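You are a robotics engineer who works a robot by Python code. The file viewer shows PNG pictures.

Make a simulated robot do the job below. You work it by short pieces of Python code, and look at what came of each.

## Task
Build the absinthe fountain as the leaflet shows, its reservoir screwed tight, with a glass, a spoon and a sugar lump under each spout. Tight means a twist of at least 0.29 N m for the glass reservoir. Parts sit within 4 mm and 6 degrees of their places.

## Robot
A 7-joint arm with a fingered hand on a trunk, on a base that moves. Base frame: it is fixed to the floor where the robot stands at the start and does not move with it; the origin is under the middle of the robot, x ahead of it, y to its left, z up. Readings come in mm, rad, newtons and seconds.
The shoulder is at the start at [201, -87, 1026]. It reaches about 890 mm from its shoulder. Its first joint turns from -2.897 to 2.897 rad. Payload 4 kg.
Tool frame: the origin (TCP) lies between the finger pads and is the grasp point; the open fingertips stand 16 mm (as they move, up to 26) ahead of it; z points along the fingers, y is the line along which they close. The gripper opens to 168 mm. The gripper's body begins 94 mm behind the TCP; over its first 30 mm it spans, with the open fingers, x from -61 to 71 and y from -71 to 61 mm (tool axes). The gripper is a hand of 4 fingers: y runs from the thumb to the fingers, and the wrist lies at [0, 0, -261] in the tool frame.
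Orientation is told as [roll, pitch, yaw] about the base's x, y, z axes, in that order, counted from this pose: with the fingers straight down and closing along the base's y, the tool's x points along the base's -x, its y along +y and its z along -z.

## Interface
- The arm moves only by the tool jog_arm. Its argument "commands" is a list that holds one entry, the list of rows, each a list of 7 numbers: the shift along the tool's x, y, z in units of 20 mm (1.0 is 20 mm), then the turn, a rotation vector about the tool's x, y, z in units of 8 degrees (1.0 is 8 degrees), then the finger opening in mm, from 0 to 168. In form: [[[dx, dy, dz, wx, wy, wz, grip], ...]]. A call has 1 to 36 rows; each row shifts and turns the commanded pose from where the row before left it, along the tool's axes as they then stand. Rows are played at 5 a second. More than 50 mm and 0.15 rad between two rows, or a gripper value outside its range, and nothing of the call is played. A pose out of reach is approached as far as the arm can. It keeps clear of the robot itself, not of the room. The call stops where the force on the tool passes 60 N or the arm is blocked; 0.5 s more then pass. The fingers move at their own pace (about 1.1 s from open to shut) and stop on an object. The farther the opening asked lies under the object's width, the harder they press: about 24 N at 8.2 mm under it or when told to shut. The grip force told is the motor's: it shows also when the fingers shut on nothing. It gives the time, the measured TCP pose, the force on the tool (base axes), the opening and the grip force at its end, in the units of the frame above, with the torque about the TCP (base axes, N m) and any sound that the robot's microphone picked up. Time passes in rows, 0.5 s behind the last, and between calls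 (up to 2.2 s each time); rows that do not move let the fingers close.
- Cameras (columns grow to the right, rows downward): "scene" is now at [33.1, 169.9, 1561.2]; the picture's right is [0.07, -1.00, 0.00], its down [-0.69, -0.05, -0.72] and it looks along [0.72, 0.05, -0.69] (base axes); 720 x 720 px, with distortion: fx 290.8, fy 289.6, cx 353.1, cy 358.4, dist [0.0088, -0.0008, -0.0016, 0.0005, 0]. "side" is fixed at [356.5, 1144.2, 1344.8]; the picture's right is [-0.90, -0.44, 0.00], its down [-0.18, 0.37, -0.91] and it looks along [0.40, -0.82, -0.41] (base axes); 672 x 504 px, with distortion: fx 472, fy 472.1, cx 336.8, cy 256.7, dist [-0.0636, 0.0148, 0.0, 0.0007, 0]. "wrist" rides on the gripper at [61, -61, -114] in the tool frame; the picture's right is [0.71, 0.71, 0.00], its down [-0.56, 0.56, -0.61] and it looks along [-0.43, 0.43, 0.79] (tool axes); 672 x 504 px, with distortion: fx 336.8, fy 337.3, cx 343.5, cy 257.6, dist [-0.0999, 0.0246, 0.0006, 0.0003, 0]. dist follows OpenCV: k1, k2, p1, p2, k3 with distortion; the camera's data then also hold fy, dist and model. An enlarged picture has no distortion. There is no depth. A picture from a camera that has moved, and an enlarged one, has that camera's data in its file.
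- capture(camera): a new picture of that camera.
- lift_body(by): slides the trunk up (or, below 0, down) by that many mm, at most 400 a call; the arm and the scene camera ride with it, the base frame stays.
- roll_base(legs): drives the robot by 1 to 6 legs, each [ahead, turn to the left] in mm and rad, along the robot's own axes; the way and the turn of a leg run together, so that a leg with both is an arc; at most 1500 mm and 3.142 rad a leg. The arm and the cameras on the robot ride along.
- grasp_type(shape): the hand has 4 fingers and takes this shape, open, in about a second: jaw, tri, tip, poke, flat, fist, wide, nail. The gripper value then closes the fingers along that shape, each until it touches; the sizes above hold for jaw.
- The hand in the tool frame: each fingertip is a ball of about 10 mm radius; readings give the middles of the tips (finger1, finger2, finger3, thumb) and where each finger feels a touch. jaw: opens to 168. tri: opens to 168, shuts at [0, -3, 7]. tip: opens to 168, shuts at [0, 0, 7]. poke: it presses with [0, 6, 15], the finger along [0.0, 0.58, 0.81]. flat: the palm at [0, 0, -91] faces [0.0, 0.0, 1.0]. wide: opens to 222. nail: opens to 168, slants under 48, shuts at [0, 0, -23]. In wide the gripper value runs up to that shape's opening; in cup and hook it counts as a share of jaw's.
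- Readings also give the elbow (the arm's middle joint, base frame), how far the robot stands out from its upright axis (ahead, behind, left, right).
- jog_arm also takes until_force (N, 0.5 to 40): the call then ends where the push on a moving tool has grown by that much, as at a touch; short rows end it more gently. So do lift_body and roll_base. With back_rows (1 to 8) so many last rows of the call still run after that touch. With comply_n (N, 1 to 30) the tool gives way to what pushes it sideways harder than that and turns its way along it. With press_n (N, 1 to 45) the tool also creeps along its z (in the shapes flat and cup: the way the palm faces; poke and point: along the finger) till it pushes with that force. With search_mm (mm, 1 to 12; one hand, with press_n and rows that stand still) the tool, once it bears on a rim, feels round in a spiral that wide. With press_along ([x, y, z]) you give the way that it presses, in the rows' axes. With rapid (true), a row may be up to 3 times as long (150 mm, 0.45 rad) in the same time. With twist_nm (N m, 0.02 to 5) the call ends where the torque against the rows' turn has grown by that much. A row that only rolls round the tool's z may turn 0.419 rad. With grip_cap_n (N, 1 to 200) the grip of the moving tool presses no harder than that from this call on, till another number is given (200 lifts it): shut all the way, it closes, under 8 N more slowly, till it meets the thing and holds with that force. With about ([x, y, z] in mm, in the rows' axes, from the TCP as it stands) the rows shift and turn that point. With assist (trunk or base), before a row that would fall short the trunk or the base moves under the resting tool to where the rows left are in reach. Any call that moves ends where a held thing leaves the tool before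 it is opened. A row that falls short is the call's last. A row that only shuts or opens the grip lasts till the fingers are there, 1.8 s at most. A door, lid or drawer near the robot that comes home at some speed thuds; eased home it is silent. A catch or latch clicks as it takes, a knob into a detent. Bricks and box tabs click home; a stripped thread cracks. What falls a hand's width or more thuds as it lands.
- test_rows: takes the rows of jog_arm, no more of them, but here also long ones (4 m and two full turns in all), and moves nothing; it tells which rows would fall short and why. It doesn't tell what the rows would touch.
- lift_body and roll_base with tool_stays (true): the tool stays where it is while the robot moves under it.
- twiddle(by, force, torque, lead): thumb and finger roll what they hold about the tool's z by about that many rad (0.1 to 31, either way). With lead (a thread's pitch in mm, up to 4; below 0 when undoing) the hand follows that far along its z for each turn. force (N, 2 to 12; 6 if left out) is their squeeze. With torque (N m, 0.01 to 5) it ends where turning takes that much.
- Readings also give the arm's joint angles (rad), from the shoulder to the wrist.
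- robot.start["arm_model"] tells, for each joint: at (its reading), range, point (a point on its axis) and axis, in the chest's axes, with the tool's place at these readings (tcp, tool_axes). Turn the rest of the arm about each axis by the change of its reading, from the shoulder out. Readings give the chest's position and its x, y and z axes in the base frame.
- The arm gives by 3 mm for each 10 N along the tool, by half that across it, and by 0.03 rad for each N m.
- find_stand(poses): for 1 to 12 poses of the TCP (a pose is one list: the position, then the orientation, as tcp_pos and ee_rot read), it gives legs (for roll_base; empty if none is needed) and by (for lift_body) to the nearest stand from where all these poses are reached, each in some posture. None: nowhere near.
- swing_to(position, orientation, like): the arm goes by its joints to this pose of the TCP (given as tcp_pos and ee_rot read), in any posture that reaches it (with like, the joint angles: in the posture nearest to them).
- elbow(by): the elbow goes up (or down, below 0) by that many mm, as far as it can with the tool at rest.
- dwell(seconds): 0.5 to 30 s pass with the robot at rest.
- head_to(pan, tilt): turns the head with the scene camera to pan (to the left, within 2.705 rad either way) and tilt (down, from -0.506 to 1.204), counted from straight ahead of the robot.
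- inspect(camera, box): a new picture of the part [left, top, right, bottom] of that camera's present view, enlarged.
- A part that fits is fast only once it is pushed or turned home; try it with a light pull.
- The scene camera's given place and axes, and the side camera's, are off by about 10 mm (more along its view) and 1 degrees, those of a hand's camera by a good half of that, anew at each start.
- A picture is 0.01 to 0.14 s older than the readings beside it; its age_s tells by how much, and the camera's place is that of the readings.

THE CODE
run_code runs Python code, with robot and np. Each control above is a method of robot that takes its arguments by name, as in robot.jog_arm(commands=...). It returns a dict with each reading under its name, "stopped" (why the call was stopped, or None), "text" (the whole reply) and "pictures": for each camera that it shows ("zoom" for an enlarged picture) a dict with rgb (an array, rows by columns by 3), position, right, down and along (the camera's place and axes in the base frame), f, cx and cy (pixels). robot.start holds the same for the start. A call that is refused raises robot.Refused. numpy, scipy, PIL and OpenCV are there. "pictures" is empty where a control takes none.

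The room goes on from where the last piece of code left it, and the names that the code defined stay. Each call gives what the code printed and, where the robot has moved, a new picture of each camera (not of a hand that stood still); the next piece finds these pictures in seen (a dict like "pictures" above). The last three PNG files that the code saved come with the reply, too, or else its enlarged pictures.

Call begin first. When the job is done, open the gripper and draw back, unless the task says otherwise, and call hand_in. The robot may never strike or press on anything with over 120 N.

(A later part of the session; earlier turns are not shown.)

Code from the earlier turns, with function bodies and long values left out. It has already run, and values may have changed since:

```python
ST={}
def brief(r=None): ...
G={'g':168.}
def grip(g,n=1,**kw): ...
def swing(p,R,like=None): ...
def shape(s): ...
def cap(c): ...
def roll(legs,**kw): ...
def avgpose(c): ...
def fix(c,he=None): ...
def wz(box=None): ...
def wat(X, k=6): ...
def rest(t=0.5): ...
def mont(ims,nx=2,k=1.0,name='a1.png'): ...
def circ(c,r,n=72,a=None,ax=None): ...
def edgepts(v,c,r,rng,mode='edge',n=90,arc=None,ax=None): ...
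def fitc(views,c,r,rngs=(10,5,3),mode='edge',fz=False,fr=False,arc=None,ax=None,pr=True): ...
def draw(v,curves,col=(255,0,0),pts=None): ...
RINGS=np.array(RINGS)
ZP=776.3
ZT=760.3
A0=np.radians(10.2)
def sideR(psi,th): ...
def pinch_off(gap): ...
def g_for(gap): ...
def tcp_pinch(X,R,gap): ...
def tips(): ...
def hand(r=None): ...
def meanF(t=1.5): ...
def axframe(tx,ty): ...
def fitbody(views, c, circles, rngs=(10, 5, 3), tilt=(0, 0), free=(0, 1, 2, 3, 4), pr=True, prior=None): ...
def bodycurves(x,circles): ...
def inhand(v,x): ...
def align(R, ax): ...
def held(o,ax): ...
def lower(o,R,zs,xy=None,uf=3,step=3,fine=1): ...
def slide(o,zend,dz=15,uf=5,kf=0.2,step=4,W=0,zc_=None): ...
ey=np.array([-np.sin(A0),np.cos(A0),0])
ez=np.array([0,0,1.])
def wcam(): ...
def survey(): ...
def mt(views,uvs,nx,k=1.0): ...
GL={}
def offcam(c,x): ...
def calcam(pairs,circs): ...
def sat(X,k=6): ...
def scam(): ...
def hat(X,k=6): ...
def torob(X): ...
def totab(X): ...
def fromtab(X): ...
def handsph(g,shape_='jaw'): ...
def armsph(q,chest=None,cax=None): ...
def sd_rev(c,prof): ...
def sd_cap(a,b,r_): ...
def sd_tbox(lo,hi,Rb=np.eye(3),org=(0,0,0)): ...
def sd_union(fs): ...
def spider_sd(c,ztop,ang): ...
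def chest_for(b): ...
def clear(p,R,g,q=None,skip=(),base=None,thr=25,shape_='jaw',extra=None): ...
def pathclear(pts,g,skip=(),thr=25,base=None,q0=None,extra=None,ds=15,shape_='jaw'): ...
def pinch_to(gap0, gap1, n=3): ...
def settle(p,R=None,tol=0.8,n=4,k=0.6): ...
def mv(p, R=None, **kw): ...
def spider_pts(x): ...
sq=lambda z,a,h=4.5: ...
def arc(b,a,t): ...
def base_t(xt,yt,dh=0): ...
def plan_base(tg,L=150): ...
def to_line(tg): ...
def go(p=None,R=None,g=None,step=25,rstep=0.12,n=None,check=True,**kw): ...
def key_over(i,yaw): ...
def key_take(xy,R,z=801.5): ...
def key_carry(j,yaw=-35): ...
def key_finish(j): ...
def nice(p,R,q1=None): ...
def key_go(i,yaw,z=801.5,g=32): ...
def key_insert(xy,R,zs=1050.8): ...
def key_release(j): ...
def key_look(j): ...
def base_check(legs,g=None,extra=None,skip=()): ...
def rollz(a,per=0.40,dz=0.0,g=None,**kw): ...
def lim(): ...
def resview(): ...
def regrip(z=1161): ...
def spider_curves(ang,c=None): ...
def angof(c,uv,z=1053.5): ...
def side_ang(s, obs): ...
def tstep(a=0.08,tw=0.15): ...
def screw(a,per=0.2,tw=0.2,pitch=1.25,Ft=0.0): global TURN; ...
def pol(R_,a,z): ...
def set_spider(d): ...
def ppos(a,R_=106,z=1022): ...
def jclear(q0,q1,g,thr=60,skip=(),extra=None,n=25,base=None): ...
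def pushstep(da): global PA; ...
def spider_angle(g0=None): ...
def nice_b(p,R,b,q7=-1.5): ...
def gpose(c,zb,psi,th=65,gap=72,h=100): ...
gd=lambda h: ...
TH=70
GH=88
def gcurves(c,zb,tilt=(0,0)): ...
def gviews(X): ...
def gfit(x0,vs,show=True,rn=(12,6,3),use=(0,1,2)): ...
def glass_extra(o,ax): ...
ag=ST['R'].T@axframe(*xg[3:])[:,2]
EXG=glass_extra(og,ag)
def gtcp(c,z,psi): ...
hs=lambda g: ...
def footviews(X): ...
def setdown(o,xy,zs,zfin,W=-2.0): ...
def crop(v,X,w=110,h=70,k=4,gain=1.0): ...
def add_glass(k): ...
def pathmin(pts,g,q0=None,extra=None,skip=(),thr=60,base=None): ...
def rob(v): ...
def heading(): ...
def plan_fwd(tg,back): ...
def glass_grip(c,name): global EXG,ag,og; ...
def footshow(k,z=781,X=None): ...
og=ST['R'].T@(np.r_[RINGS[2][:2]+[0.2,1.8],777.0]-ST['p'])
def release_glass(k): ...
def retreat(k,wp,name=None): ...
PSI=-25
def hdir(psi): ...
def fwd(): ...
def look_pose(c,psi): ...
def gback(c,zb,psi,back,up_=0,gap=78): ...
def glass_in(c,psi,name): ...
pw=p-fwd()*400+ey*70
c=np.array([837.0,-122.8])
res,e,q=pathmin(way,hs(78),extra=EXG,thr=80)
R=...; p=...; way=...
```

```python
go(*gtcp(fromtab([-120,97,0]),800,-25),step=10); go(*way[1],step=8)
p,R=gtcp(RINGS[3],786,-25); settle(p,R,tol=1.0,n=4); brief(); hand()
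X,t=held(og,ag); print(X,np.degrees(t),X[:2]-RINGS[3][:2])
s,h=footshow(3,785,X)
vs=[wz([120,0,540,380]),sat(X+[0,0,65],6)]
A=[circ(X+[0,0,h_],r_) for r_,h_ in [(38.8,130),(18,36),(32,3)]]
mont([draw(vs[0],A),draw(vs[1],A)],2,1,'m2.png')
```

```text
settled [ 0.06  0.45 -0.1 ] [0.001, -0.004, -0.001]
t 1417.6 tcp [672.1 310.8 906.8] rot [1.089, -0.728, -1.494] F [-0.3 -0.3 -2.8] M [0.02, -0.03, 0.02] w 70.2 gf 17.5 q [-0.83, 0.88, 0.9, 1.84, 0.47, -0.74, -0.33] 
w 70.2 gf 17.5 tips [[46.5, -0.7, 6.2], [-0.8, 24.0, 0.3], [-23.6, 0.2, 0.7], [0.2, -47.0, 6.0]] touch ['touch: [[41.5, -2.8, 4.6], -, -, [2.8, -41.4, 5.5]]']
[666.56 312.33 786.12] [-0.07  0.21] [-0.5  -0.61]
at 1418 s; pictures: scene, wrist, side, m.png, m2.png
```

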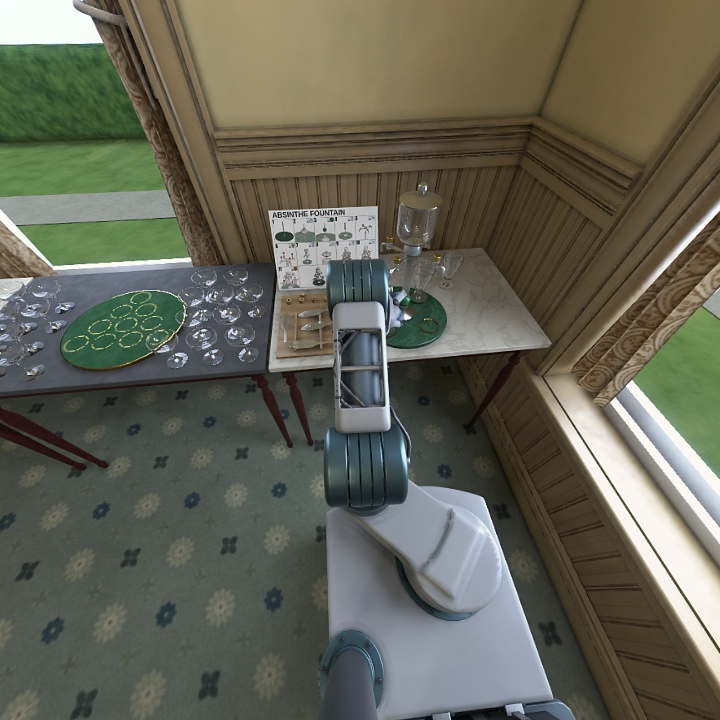

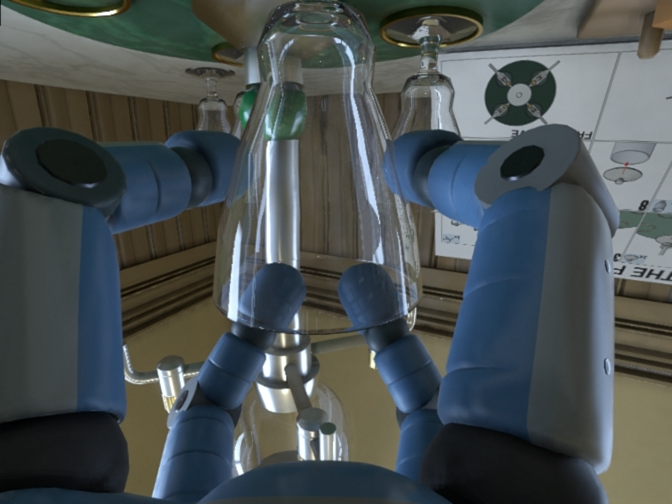

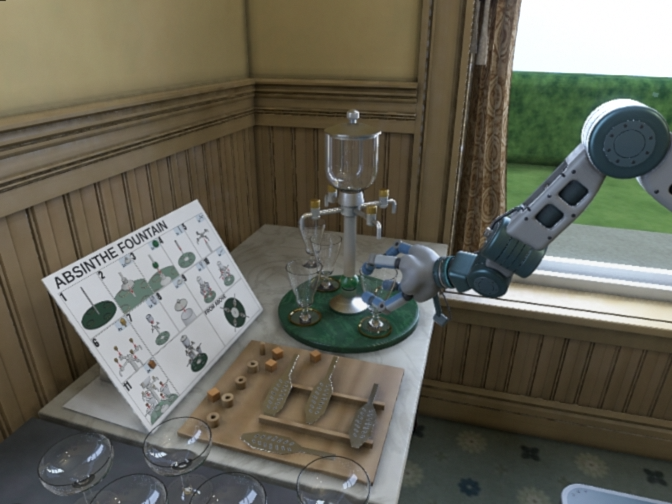

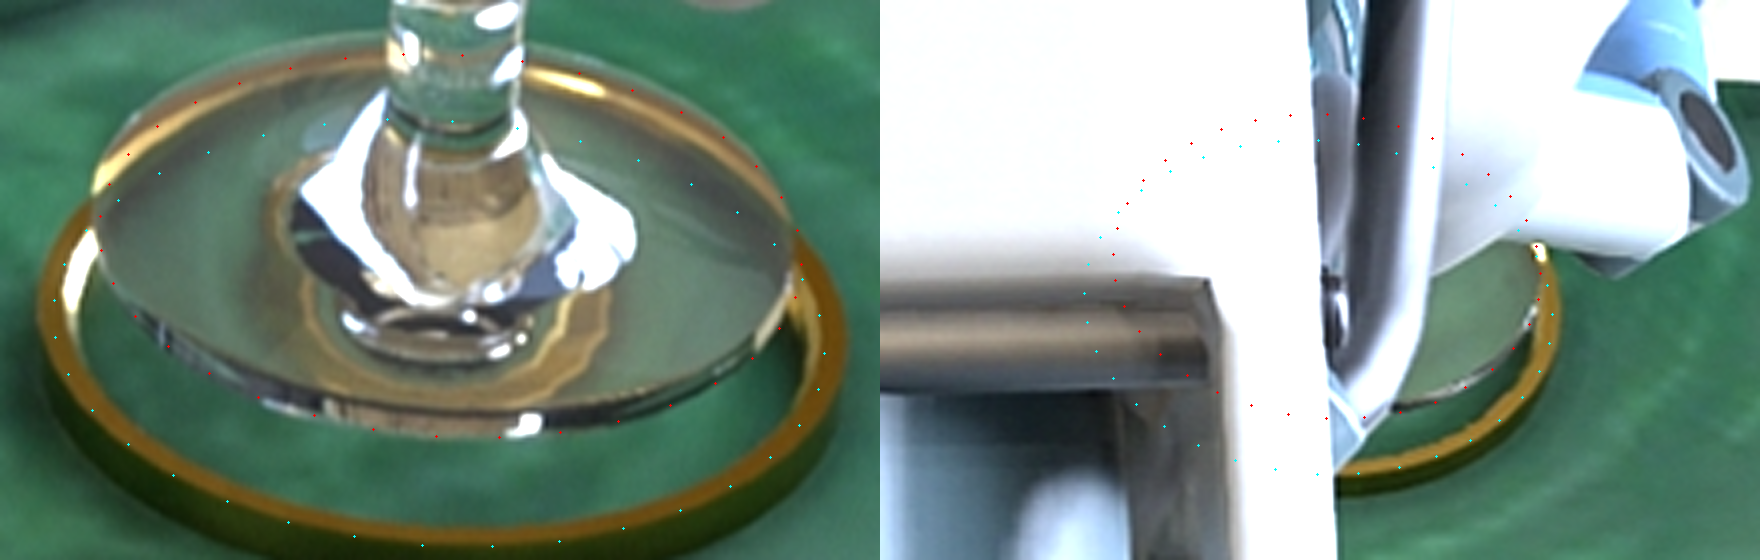

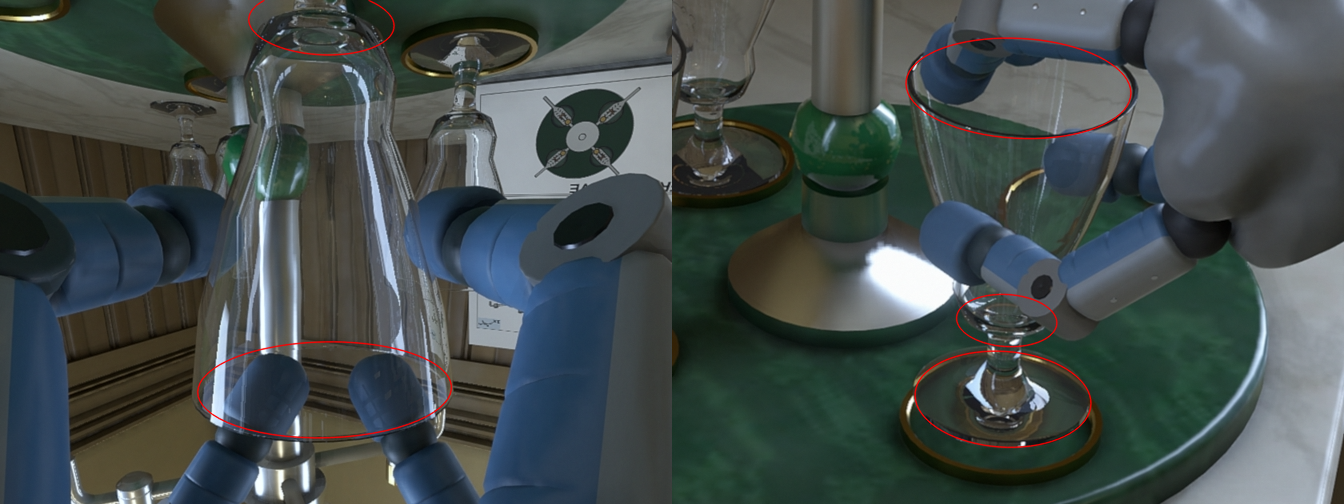

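```python
og=ST['R'].T@(X+[0.7,0.3,1.2]-ST['p'])
X,F=setdown(og,RINGS[3][:2],[783,780.5,778.3,776.6,775.5,774.8],776.3,W=-1.8)
s,h=footshow(3,781,X)
```

```text
z 783 part [666.66 312.93 783.92] dxy [-0.4  -0.01] F [-0.2  0.4 -1.2] gf 17.3
z 780.5 part [667.85 314.56 780.32] dxy [0.79 1.62] F [ 0.1  0.  -1.4] gf 17.7
z 778.3 part [667.43 312.18 779.12] dxy [ 0.37 -0.76] F [ 0.1  0.8 -2.9] gf 17.7
z 776.6 part [667.14 312.83 776.11] dxy [ 0.09 -0.1 ] F [1.5 0.6 0.7] gf 17.2
at 1424 s; pictures: scene, wrist, side, m.png
```

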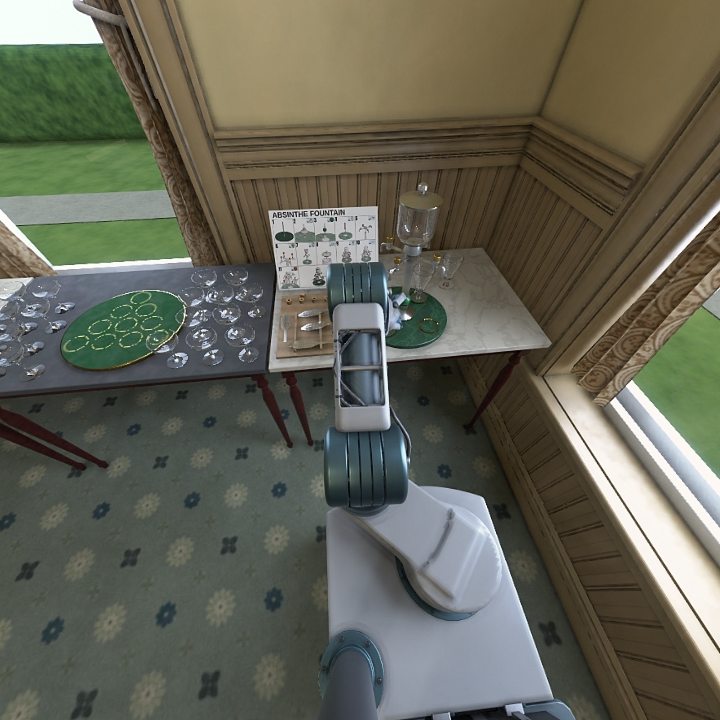

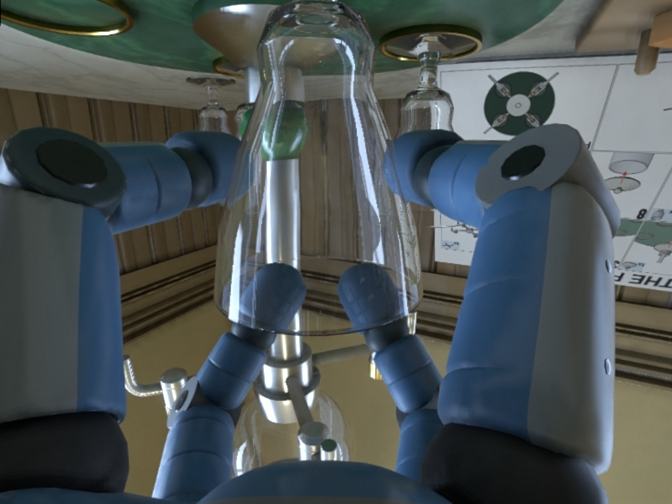

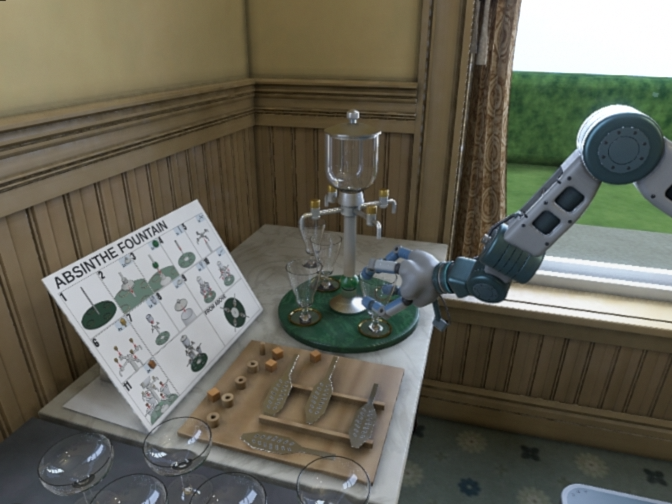

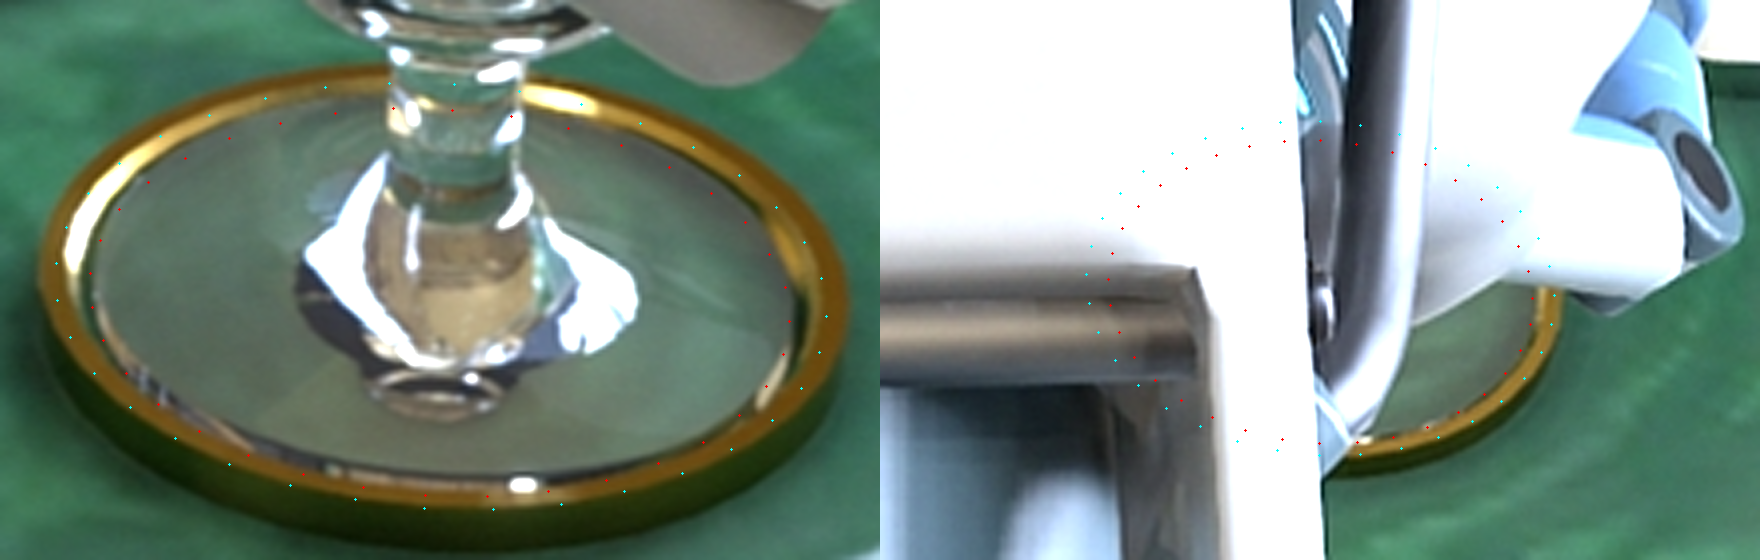

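```python
release_glass(3)
if retreat(3,[(-25,45,0),(-25,90,10),(-22,130,50)]):
    s=sat([*RINGS[3][:2],850],6); x=fitc([s],[*RINGS[3][:2],906.3],38.8,(10,5,3),'dark',fr=True,fz=True); print(x[:2]-RINGS[3][:2])
    mont([draw(s,[circ(x[:3],x[3])])],1,1,'m.png')
    c=GL['g1'][:2].copy()
    for b in [(-600,120),(-640,120)]:
        B=base_t(*b)
        for psi in (-8,0,8):
            for p,R in (gpose(c,ZT,psi,TH,96,GH),look_pose(c,psi)):
                q,e=nice_b(p,R,B); print(b,psi,round(e,1),np.round(q,2),clear(p,R,g_for(96),q,skip=('g1',),base=B,thr=70))
```

```text
w 117.0 gf 0.1 tips [[68.3, -0.1, 7.0], [-0.3, 68.1, 7.0], [-68.0, 0.1, 7.1], [0.2, -67.5, 7.1]] touch []
[(8.3, 'G3', 't0'), (43.8, 'spider', 'k1')] 0.0 [-1.05  1.05  0.55  2.33  0.54 -0.87 -0.23]
t 1434.4 tcp [550.6 338.1 960.2] rot [1.099, -0.727, -1.449] F [ 0.2 -0.8 -0.1] M [-0.01, 0.03, 0.02] w 117.7 gf 0.2 q [-1.04, 1.03, 0.56, 2.33, 0.55, -0.87, -0.22] 
fit [666.97 311.29 906.3   38.8 ] med px 0.5 90
[-0.09 -1.65]
(-600, 120) -8 0.0 [ 1.17 -0.74  1.07  1.44 -0.32 -0.55 -1.06] [(42.9, 'G1', 'palm'), (58.7, 'plate', 'cam'), (60.0, 'spider', 'j6'), (68.7, 'table', 'cam')]
(-600, 120) -8 0.0 [ 0.74 -0.24  0.73  1.07 -0.24  0.92 -0.92] [(57.3, 'spider', 'k0')]
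(-600, 120) 0 0.0 [ 1.36 -0.89  1.19  1.17 -0.47 -0.37 -1.14] [(51.4, 'G1', 'k0'), (68.7, 'table', 'cam'), (69.0, 'plate', 'cam')]
(-600, 120) 0 0.0 [ 0.79 -0.25  0.81  0.94 -0.4   0.98 -0.95] []
(-600, 120) 8 0.0 [ 1.47 -0.95  1.37  0.82 -0.62 -0.15 -1.15] [(55.5, 'G1', 'k0'), (68.7, 'table', 'cam')]
(-600, 120) 8 0.2 [ 0.73 -0.11  0.93  0.73 -0.66  1.07 -0.91] []
(-640, 120) -8 0.0 [ 1.05 -0.63  1.14  1.28 -0.29 -0.46 -1.02] [(42.9, 'G1', 'palm'), (58.0, 'spider', 'j5'), (58.7, 'plate', 'cam'), (68.7, 'table', 'cam')]
(-640, 120) -8 0.0 [ 0.68 -0.19  0.96  0.66 -0.31  1.09 -0.82] [(57.3, 'spider', 'k0')]
(-640, 120) 0 0.0 [ 1.24 -0.79  1.28  0.98 -0.44 -0.28 -1.08] [(51.4, 'G1', 'k0'), (68.7, 'table', 'cam'), (69.0, 'plate', 'cam')]
(-640, 120) 0 4.8 [ 0.59 -0.01  1.07  0.47 -0.6   1.16 -0.76] []
(-640, 120) 8 0.0 [ 1.32 -0.81  1.51  0.53 -0.6  -0.03 -1.06] [(55.5, 'G1', 'k0'), (68.7, 'table', 'cam')]
(-640, 120) 8 17.1 [ 0.62 -0.    1.07  0.49 -0.69  1.12 -0.84] []
at 1434 s; pictures: scene, wrist, side, m.png
```

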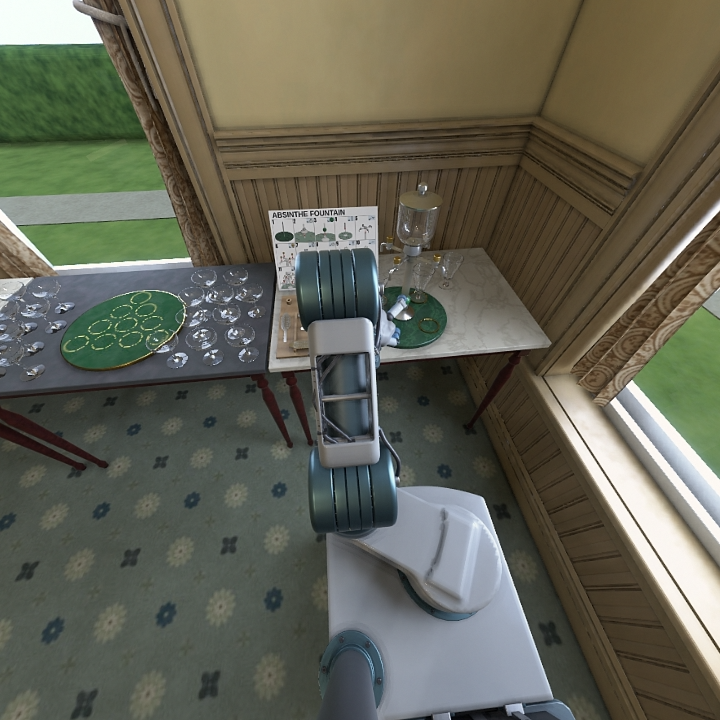

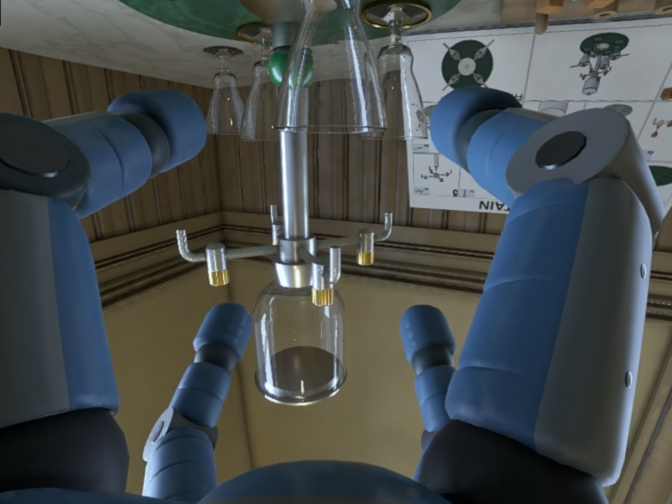

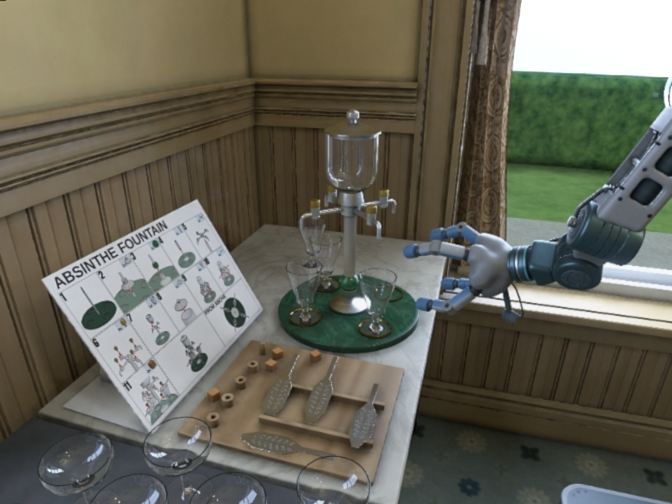

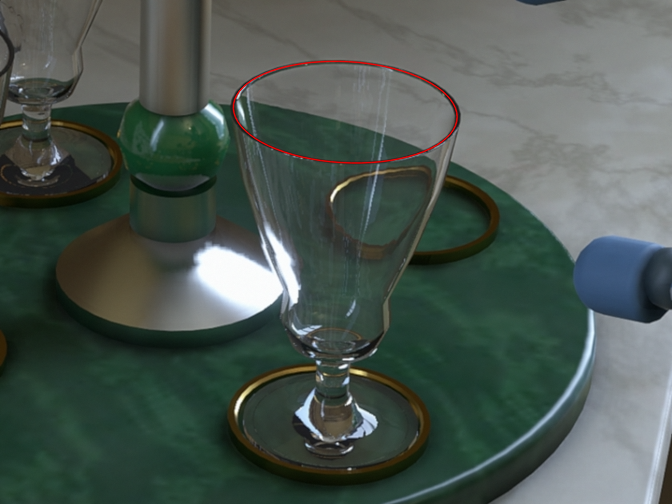

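```python
PSI=2; p,R=look_pose(c,PSI)
if base_check([[-260,0]]):
    roll([[-260,0]]); D=-595-totab([*ST['robot x, y, heading'][:2],0])[0]
    pw=p-fwd()*(D+30)-ey*45; q,e=nice(pw,R); print(q,e)
    if jclear(ST['joint angles'],q,g_for(96),thr=200)>90:
        swing(pw,R,q); grip(g_for(96),1)
        if base_check([[D,0]]):
            roll([[D,0]]); brief(); print(totab([*ST['robot x, y, heading'][:2],0]))
            p2=p-ey*10; print(pathmin([(ST['p'],ST['R']),(p2,R)],G['g'],thr=90)); go(p2,R,step=15)
            rest(0.5); w=wat([*c,850],2); x=fitc([w],[*c,890.3],38.8,(12,6,3),'dark',fz=True,fr=True); print(x[:2]-c)
            mont([draw(w,[circ(x[:3],x[3]),circ([*x[:2],ZT+3],32)])],1,1,'m.png')
```

```text
base ymin -151 xmin -1366 leg 388 [] end [-1099.52   128.05] -0.024
base [-339.4, 178.3, 0.158]
[ 0.85 -0.23  0.81  0.93 -0.5   0.99 -0.98] 0.05400421221894198
jclear [(129.7, 'spider', 't1', np.float64(0.62)), (149.5, 'G3', 't1', np.float64(0.42)), (154.7, 'table', 't0', np.float64(0.46)), (154.9, 'kk3', 't1', np.float64(0.58)), (160.0, 'plate', 't0', np.float64(0.46)), (187.1, 'wallR', 'k3', np.float64(1.0)), (188.2, 'kk2', 't1', np.float64(0.46))]
base ymin -155 xmin -1361 leg 152 [] end [-594.79  116.85] -0.02
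base [155.4, 260.2, 0.164]
t 1443.7 tcp [ 905.9   -0.9 1010.6] rot [0.323, -0.306, -0.618] F [-0.3 -0.3 -0.5] M [0.01, 0.0, -0.02] w 143.2 gf 0.2 q [0.83, -0.2, 0.8, 0.94, -0.51, 0.99, -0.99] 
[-594.17  119.81    0.  ]
([(84.9, 'G1', 't0'), (86.0, 'spider', 'f0')], np.float64(0.0), array([ 0.76, -0.2 ,  0.85,  0.87, -0.48,  1.01, -0.94]))
fit [968.4   53.11 890.3   38.8 ] med px 1.0 90
[ 0.66 -0.75]
at 1445 s; pictures: scene, wrist, side, m.png
```

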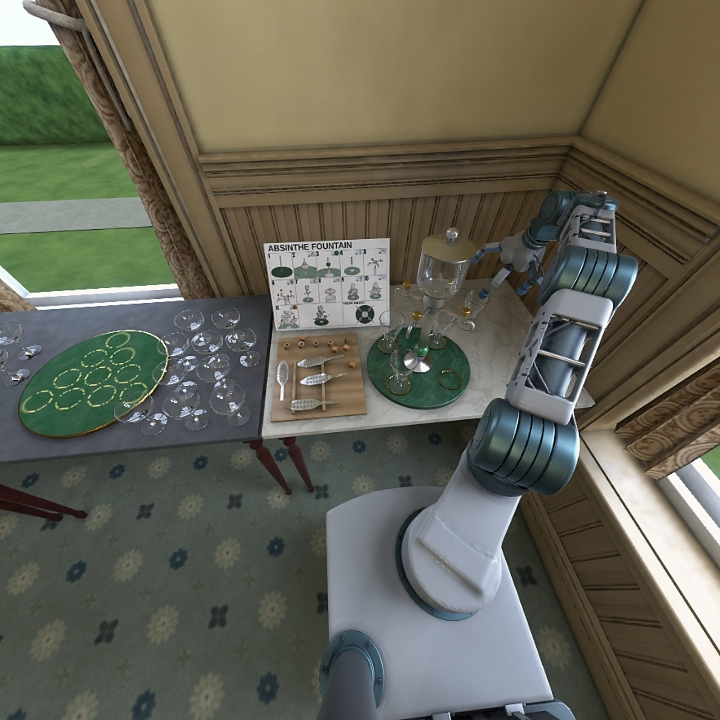

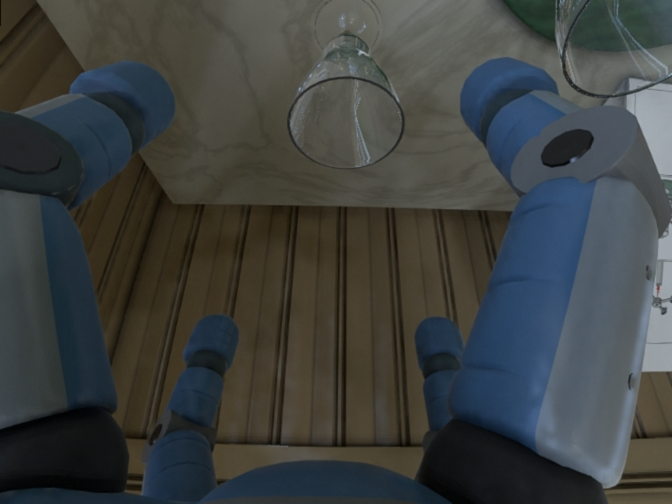

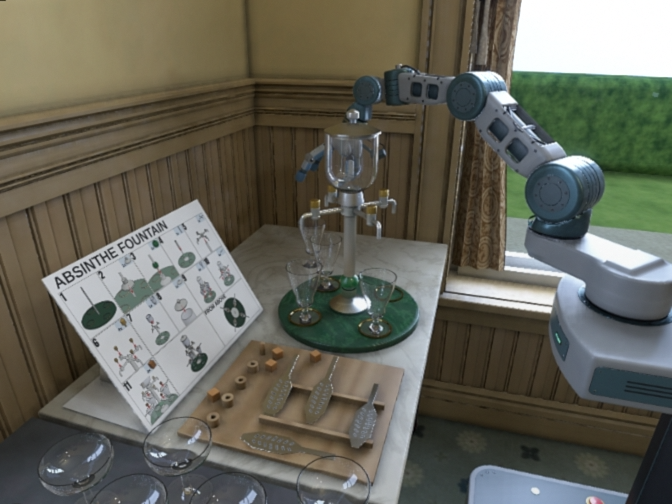

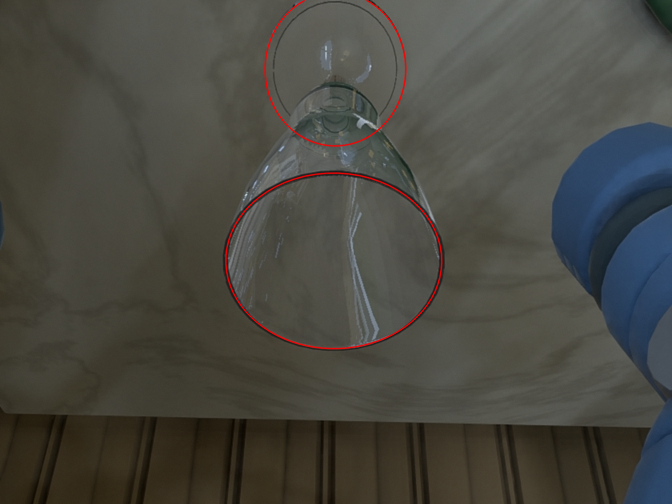

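```python
c=np.array([967.8,53.3])
if glass_in(c,PSI,'g1'):
    glass_grip(c,'g1'); brief()
    for b in [(-720,120),(-790,120)]:
        B=base_t(*b)
        for psi in (5,15,25):
            p,R=gpose(RINGS[0],ZP,psi,TH,78,GH); q,e=nice_b(p,R,B); print(b,psi,round(e,1),np.round(q,2),clear(p,R,g_for(78),q,base=B,thr=70))
```

```text
[(12.1, 'g1', 'f0'), (40.7, 'G1', 'k0')] 0.0 [ 0.99 -0.39  1.09  1.42 -0.67 -0.41 -1.35]
t 1447.8 tcp [ 937.2   45.  1033.7] rot [1.093, -0.728, -1.025] F [-0.1  0.3  0. ] M [0.02, 0.01, 0.01] w 143.2 gf 0.0 q [1.07, -0.44, 0.66, 1.69, -0.67, -0.27, -1.27] 
settled [1.76 0.56 1.43] [0.001, -0.001, 0.004]
settled [-0.49 -0.08  0.02] [0.001, -0.001, 0.004]
t 1458.5 tcp [976.7  55.2 892.4] rot [1.094, -0.727, -1.031] F [0.8 1.1 0.6] M [0.0, -0.01, 0.0] w 93.0 gf 0.1 q [0.98, -0.38, 1.12, 1.43, -0.68, -0.44, -1.37] 
w 93.0 gf 0.1 tips [[52.6, 0.2, 7.5], [0.1, 53.9, 6.0], [-52.2, 0.3, 5.4], [0.1, -59.2, 6.7]] touch ['touch: [[47.1, -5.2, 3.4], -, -, -]']
w 78.1 gf 1.8 tips [[50.1, -0.8, 6.0], [-0.1, 41.2, 4.9], [-41.1, 0.4, 5.3], [-0.3, -49.8, 5.4]] touch ['touch: [[45.8, -4.0, 4.2], -, -, [2.9, -44.7, 7.2]]']
w 70.7 gf 9.3 tips [[47.8, -0.3, 6.5], [0.4, 24.4, 1.1], [-25.4, 0.2, 0.6], [-0.1, -48.8, 6.3]] touch ['touch: [[43.4, -3.2, 5.1], -, -, [2.6, -43.2, 6.3]]']
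(array([-0.1, -1.1, -1.7]), array([-0.01,  0.  ,  0.07]))
w 70.3 gf 17.7 tips [[47.8, -0.3, 6.5], [0.7, 22.0, -1.1], [-22.3, -0.1, -0.6], [-0.3, -47.7, 6.0]] touch ['touch: [[44.0, -3.5, 4.3], -, -, [2.8, -42.4, 5.5]]']
[ 82.77 -83.54  36.26]
t 1467.6 tcp [973.3  54.8 920.3] rot [1.094, -0.727, -1.031] F [-0.1 -1.1 -1.7] M [-0.01, 0.0, 0.07] w 70.3 gf 17.7 q [0.99, -0.38, 1.03, 1.49, -0.67, -0.42, -1.35] 
(-720, 120) 5 0.0 [ 1.57 -1.32  0.84  1.95 -0.47 -0.8  -1.26] [(35.9, 'rod', 't1'), (39.4, 'spider', 'k1'), (56.2, 'kk3', 'k1'), (70.0, 'G3', 'f0')]
(-720, 120) 15 0.0 [ 1.75 -1.37  0.96  1.71 -0.71 -0.54 -1.45] [(40.6, 'spider', 'k1'), (42.4, 'rod', 't1'), (59.2, 'kk3', 'k1')]
(-720, 120) 25 0.0 [ 1.75 -1.28  1.05  1.52 -0.89 -0.31 -1.56] [(40.6, 'spider', 'k1'), (50.8, 'rod', 't1'), (62.3, 'kk3', 'k1')]
(-790, 120) 5 0.0 [ 1.34 -1.1   0.89  1.8  -0.41 -0.72 -1.18] [(35.9, 'rod', 't1'), (39.4, 'spider', 'k1'), (56.2, 'kk3', 'k1'), (70.0, 'G3', 'f0')]
(-790, 120) 15 0.0 [ 1.53 -1.2   1.03  1.53 -0.63 -0.47 -1.34] [(40.6, 'spider', 'k1'), (42.4, 'rod', 't1'), (59.2, 'kk3', 'k1')]
(-790, 120) 25 0.0 [ 1.58 -1.16  1.15  1.27 -0.82 -0.24 -1.41] [(40.6, 'spider', 'k1'), (50.8, 'rod', 't1'), (62.3, 'kk3', 'k1')]
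at 1468 s; pictures: scene, wrist, side, m.png
```

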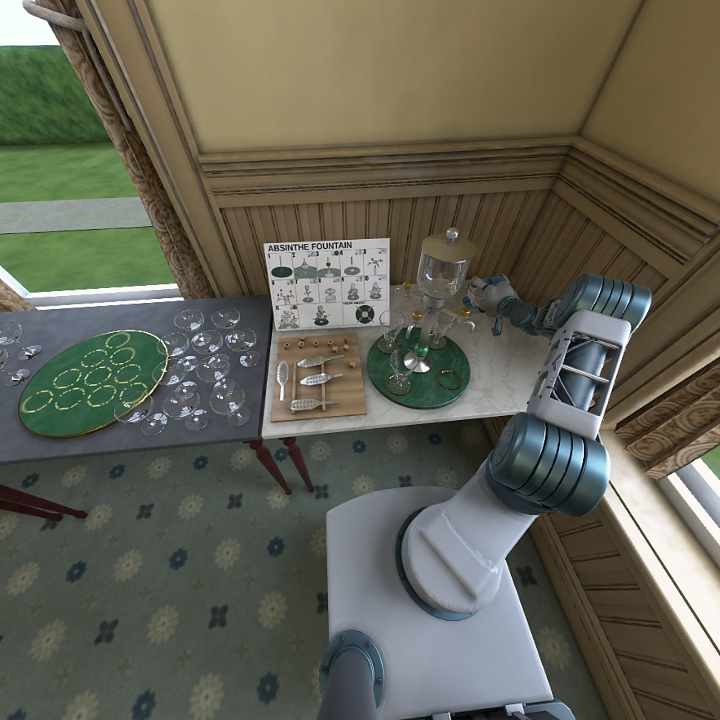

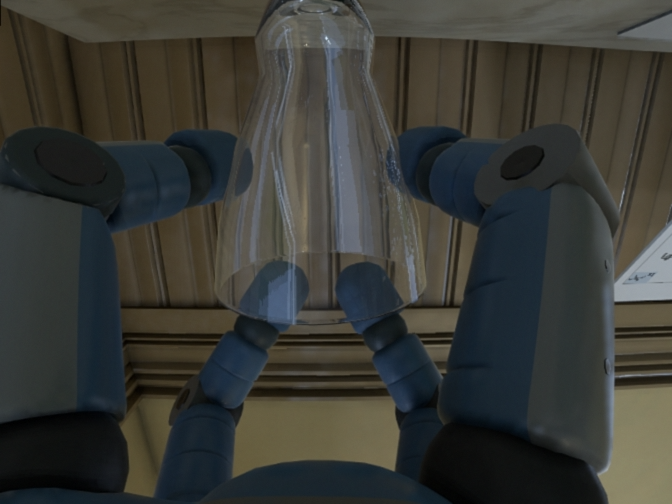

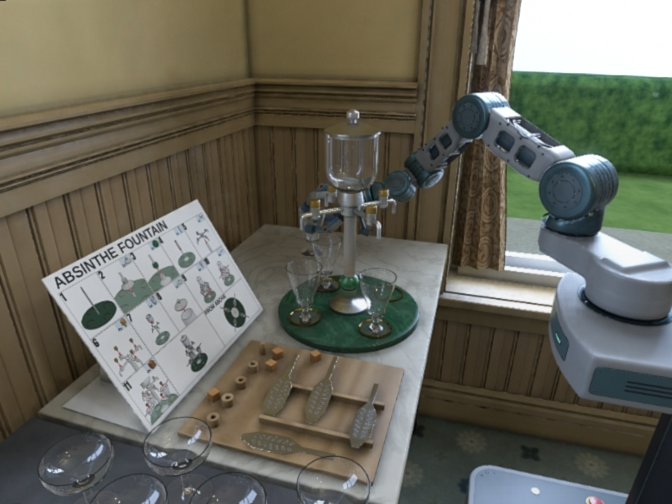

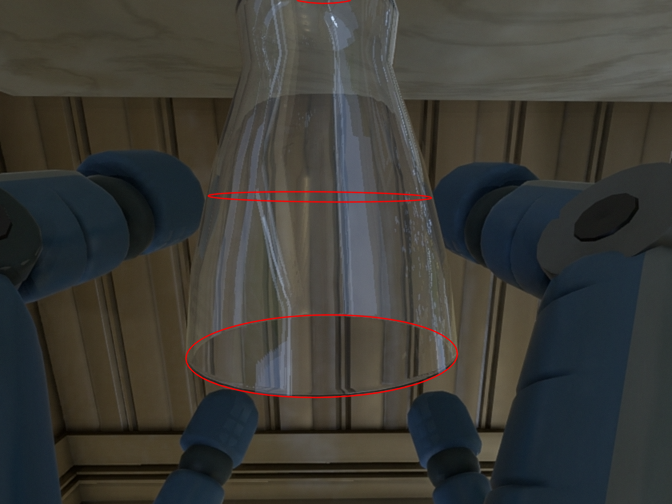

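```python
p,R=gtcp(fromtab([100,-260,0]),815,2); print(pathmin([(ST['p'],ST['R']),(p,R)],hs(78),extra=EXG)); go(p,R,step=12)
if base_check([[-200,0]],g=hs(78),extra=EXG):
    roll([[-200,0]])
    way=[(ST['p'],ST['R'])]+[gtcp(fromtab([x_,y_,0]),z_,ps) for x_,y_,z_,ps in [(-150,-190,810,12),(-140,-110,802,18)]]+[gtcp(RINGS[0],796,18)]
    res,e,q=pathmin(way,hs(78),extra=EXG,thr=60); print(res,e,q)
    if e<2 and all(d>14 for d,_,_ in res):
        for p,R in way[1:]: r=go(p,R,step=10,rstep=0.07)
        p,R=gtcp(RINGS[0],786,18); settle(p,R,tol=1.0,n=4); brief(); hand()
        X,t=held(og,ag); print(X,np.degrees(t),X[:2]-RINGS[0][:2])
        s,h=footshow(0,785,X)
        vs=[wz([120,0,540,380]),hat(X+[0,0,65],6)]
        A=[circ(X+[0,0,h_],r_) for r_,h_ in [(38.8,130),(18,36),(32,3)]]
        mont([draw(vs[0],A),draw(vs[1],A)[100:604,24:]],2,1,'m2.png')
```

```text
([(37.1, 'table', 'held'), (53.9, 'G1', 'k0')], np.float64(0.0), array([ 1.14, -0.41,  0.93,  1.65, -0.8 , -0.39, -1.48]))
base ymin -151 xmin -1058 leg 152 [(53.1, 'table', 'held'), (68.2, 'plate', 'held')] end [-794.35  122.65] -0.014
base [-39.1, 230.6, 0.167]
[(15.7, 'plate', 'held'), (33.4, 'spider', 'k1'), (35.7, 'table', 'held'), (40.7, 'rod', 'held')] 0.0 [ 1.09 -0.58  0.92  1.83 -0.89 -0.47 -1.66]
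settled [0.83 1.2  0.2 ] [0.003, 0.001, -0.002]
t 1482.6 tcp [700.3 155.5 908.7] rot [1.092, -0.73, -0.745] F [-0.1  0.5 -2.5] M [0.03, -0.02, 0.02] w 70.5 gf 19.2 q [1.08, -0.56, 0.95, 1.82, -0.9, -0.48, -1.69] 
w 70.5 gf 19.2 tips [[48.0, 0.2, 5.9], [0.7, 22.0, -1.1], [-22.3, -0.1, -0.6], [-0.3, -47.7, 6.0]] touch ['touch: [[43.1, -3.0, 5.4], -, -, [3.0, -43.2, 6.1]]']
[695.22 151.61 785.81] [-0.18 -0.07] [-0.67 -1.59]
at 1483 s; pictures: scene, wrist, side, m.png, m2.png
```

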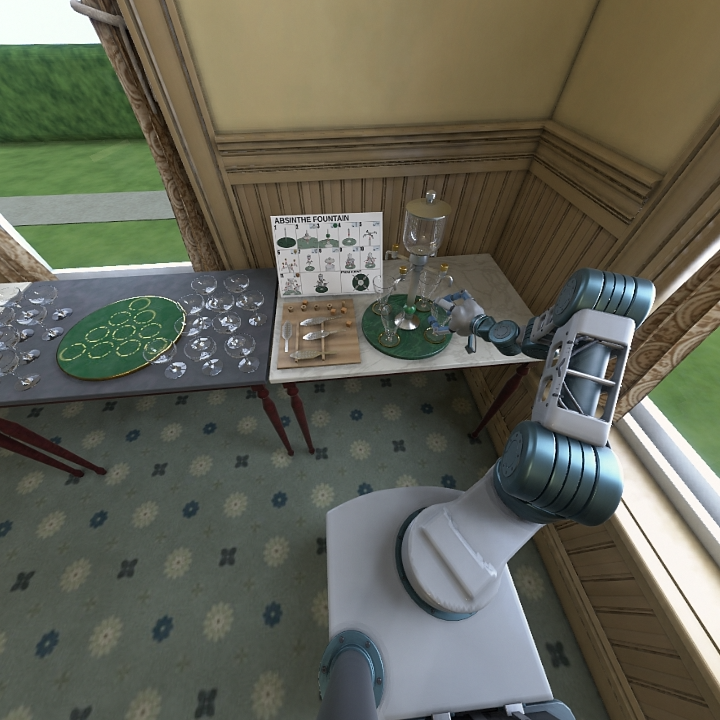

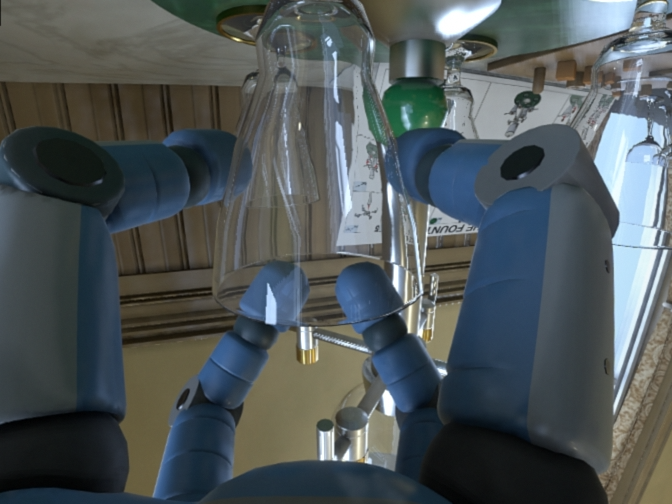

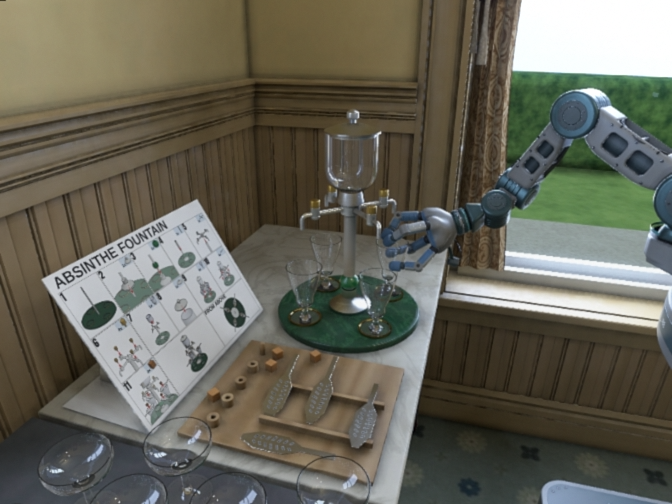

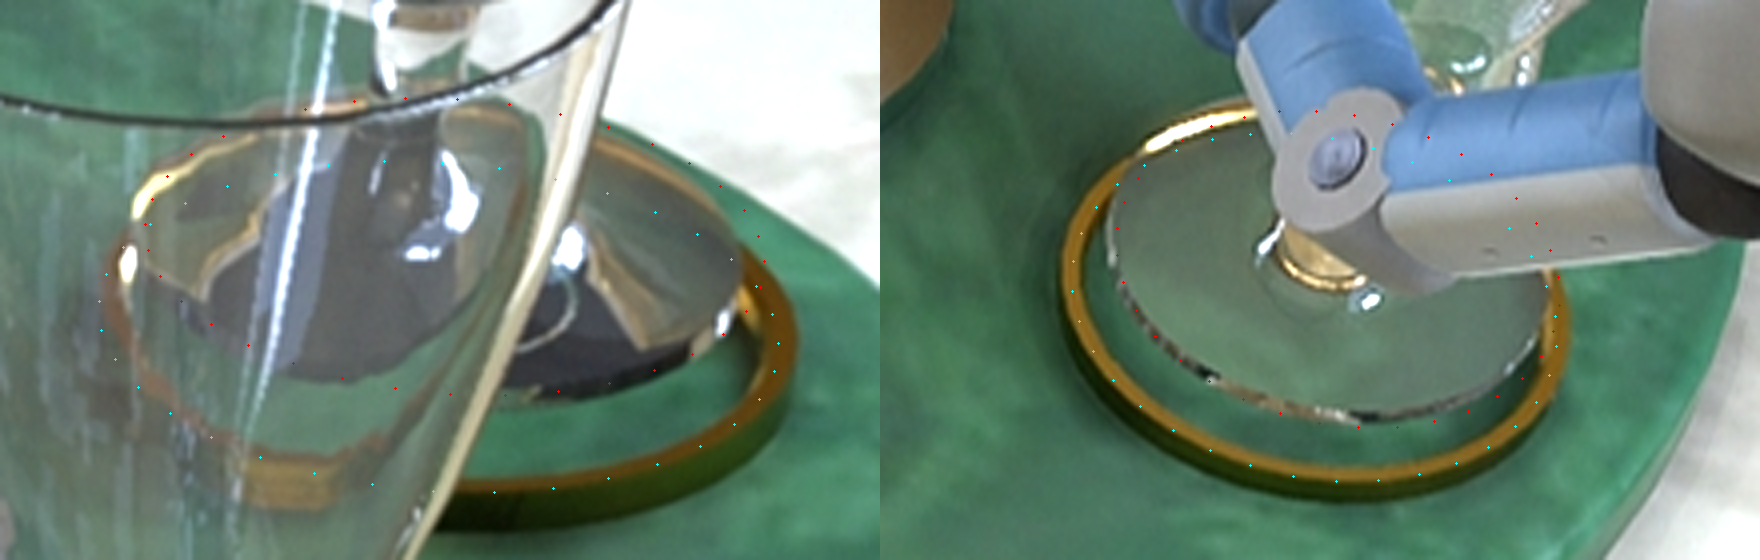

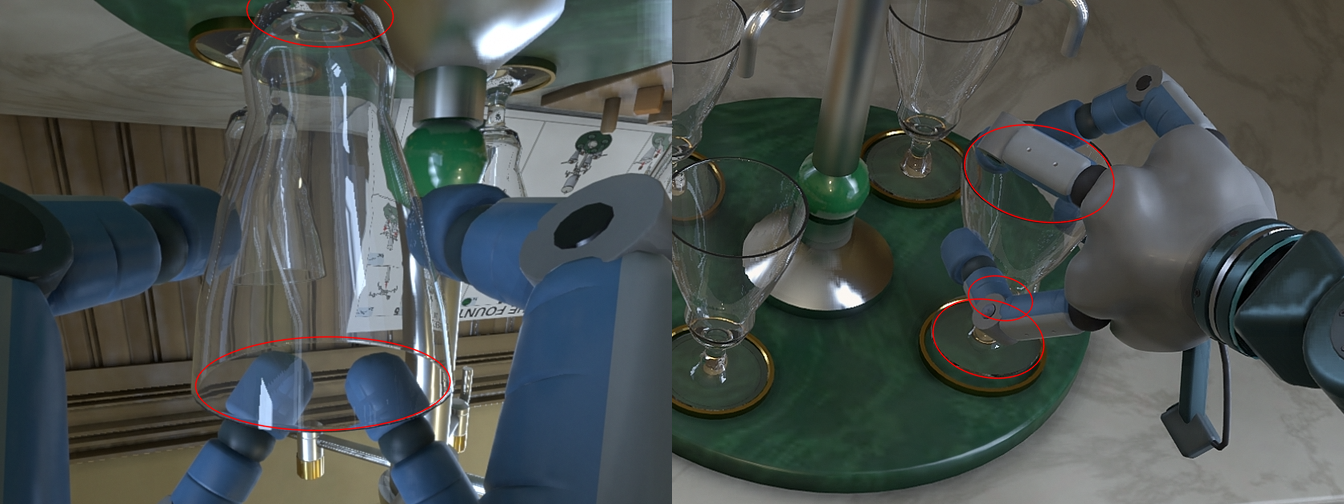

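```python
og=ST['R'].T@(X+[2.3,1.3,0.3]-ST['p'])
X,F=setdown(og,RINGS[0][:2],[784,782,780.3,778.3,776.6,775.5,774.8],776.3,W=-1.8)
s,h=footshow(0,781,X)
```

```text
z 784 part [696.42 153.51 783.71] dxy [0.53 0.31] F [ 0.8 -0.6 -2.5] gf 18.0
z 782 part [694.72 153.11 783.91] dxy [-1.17 -0.09] F [ 0.2 -0.4 -1.7] gf 18.1
z 780.3 part [696.02 153.41 779.81] dxy [0.13 0.21] F [-0.1  0.1 -1.3] gf 18.5
z 778.3 part [695.71 152.32 778.01] dxy [-0.18 -0.88] F [-0.4 -0.2 -1.5] gf 18.3
z 776.6 part [695.45 152.76 776.71] dxy [-0.45 -0.44] F [ 0.5  0.3 -1.3] gf 18.0
z 775.5 part [697.14 153.53 776.3 ] dxy [1.25 0.33] F [1.5 0.  1.5] gf 18.2
at 1492 s; pictures: scene, wrist, side, m.png
```

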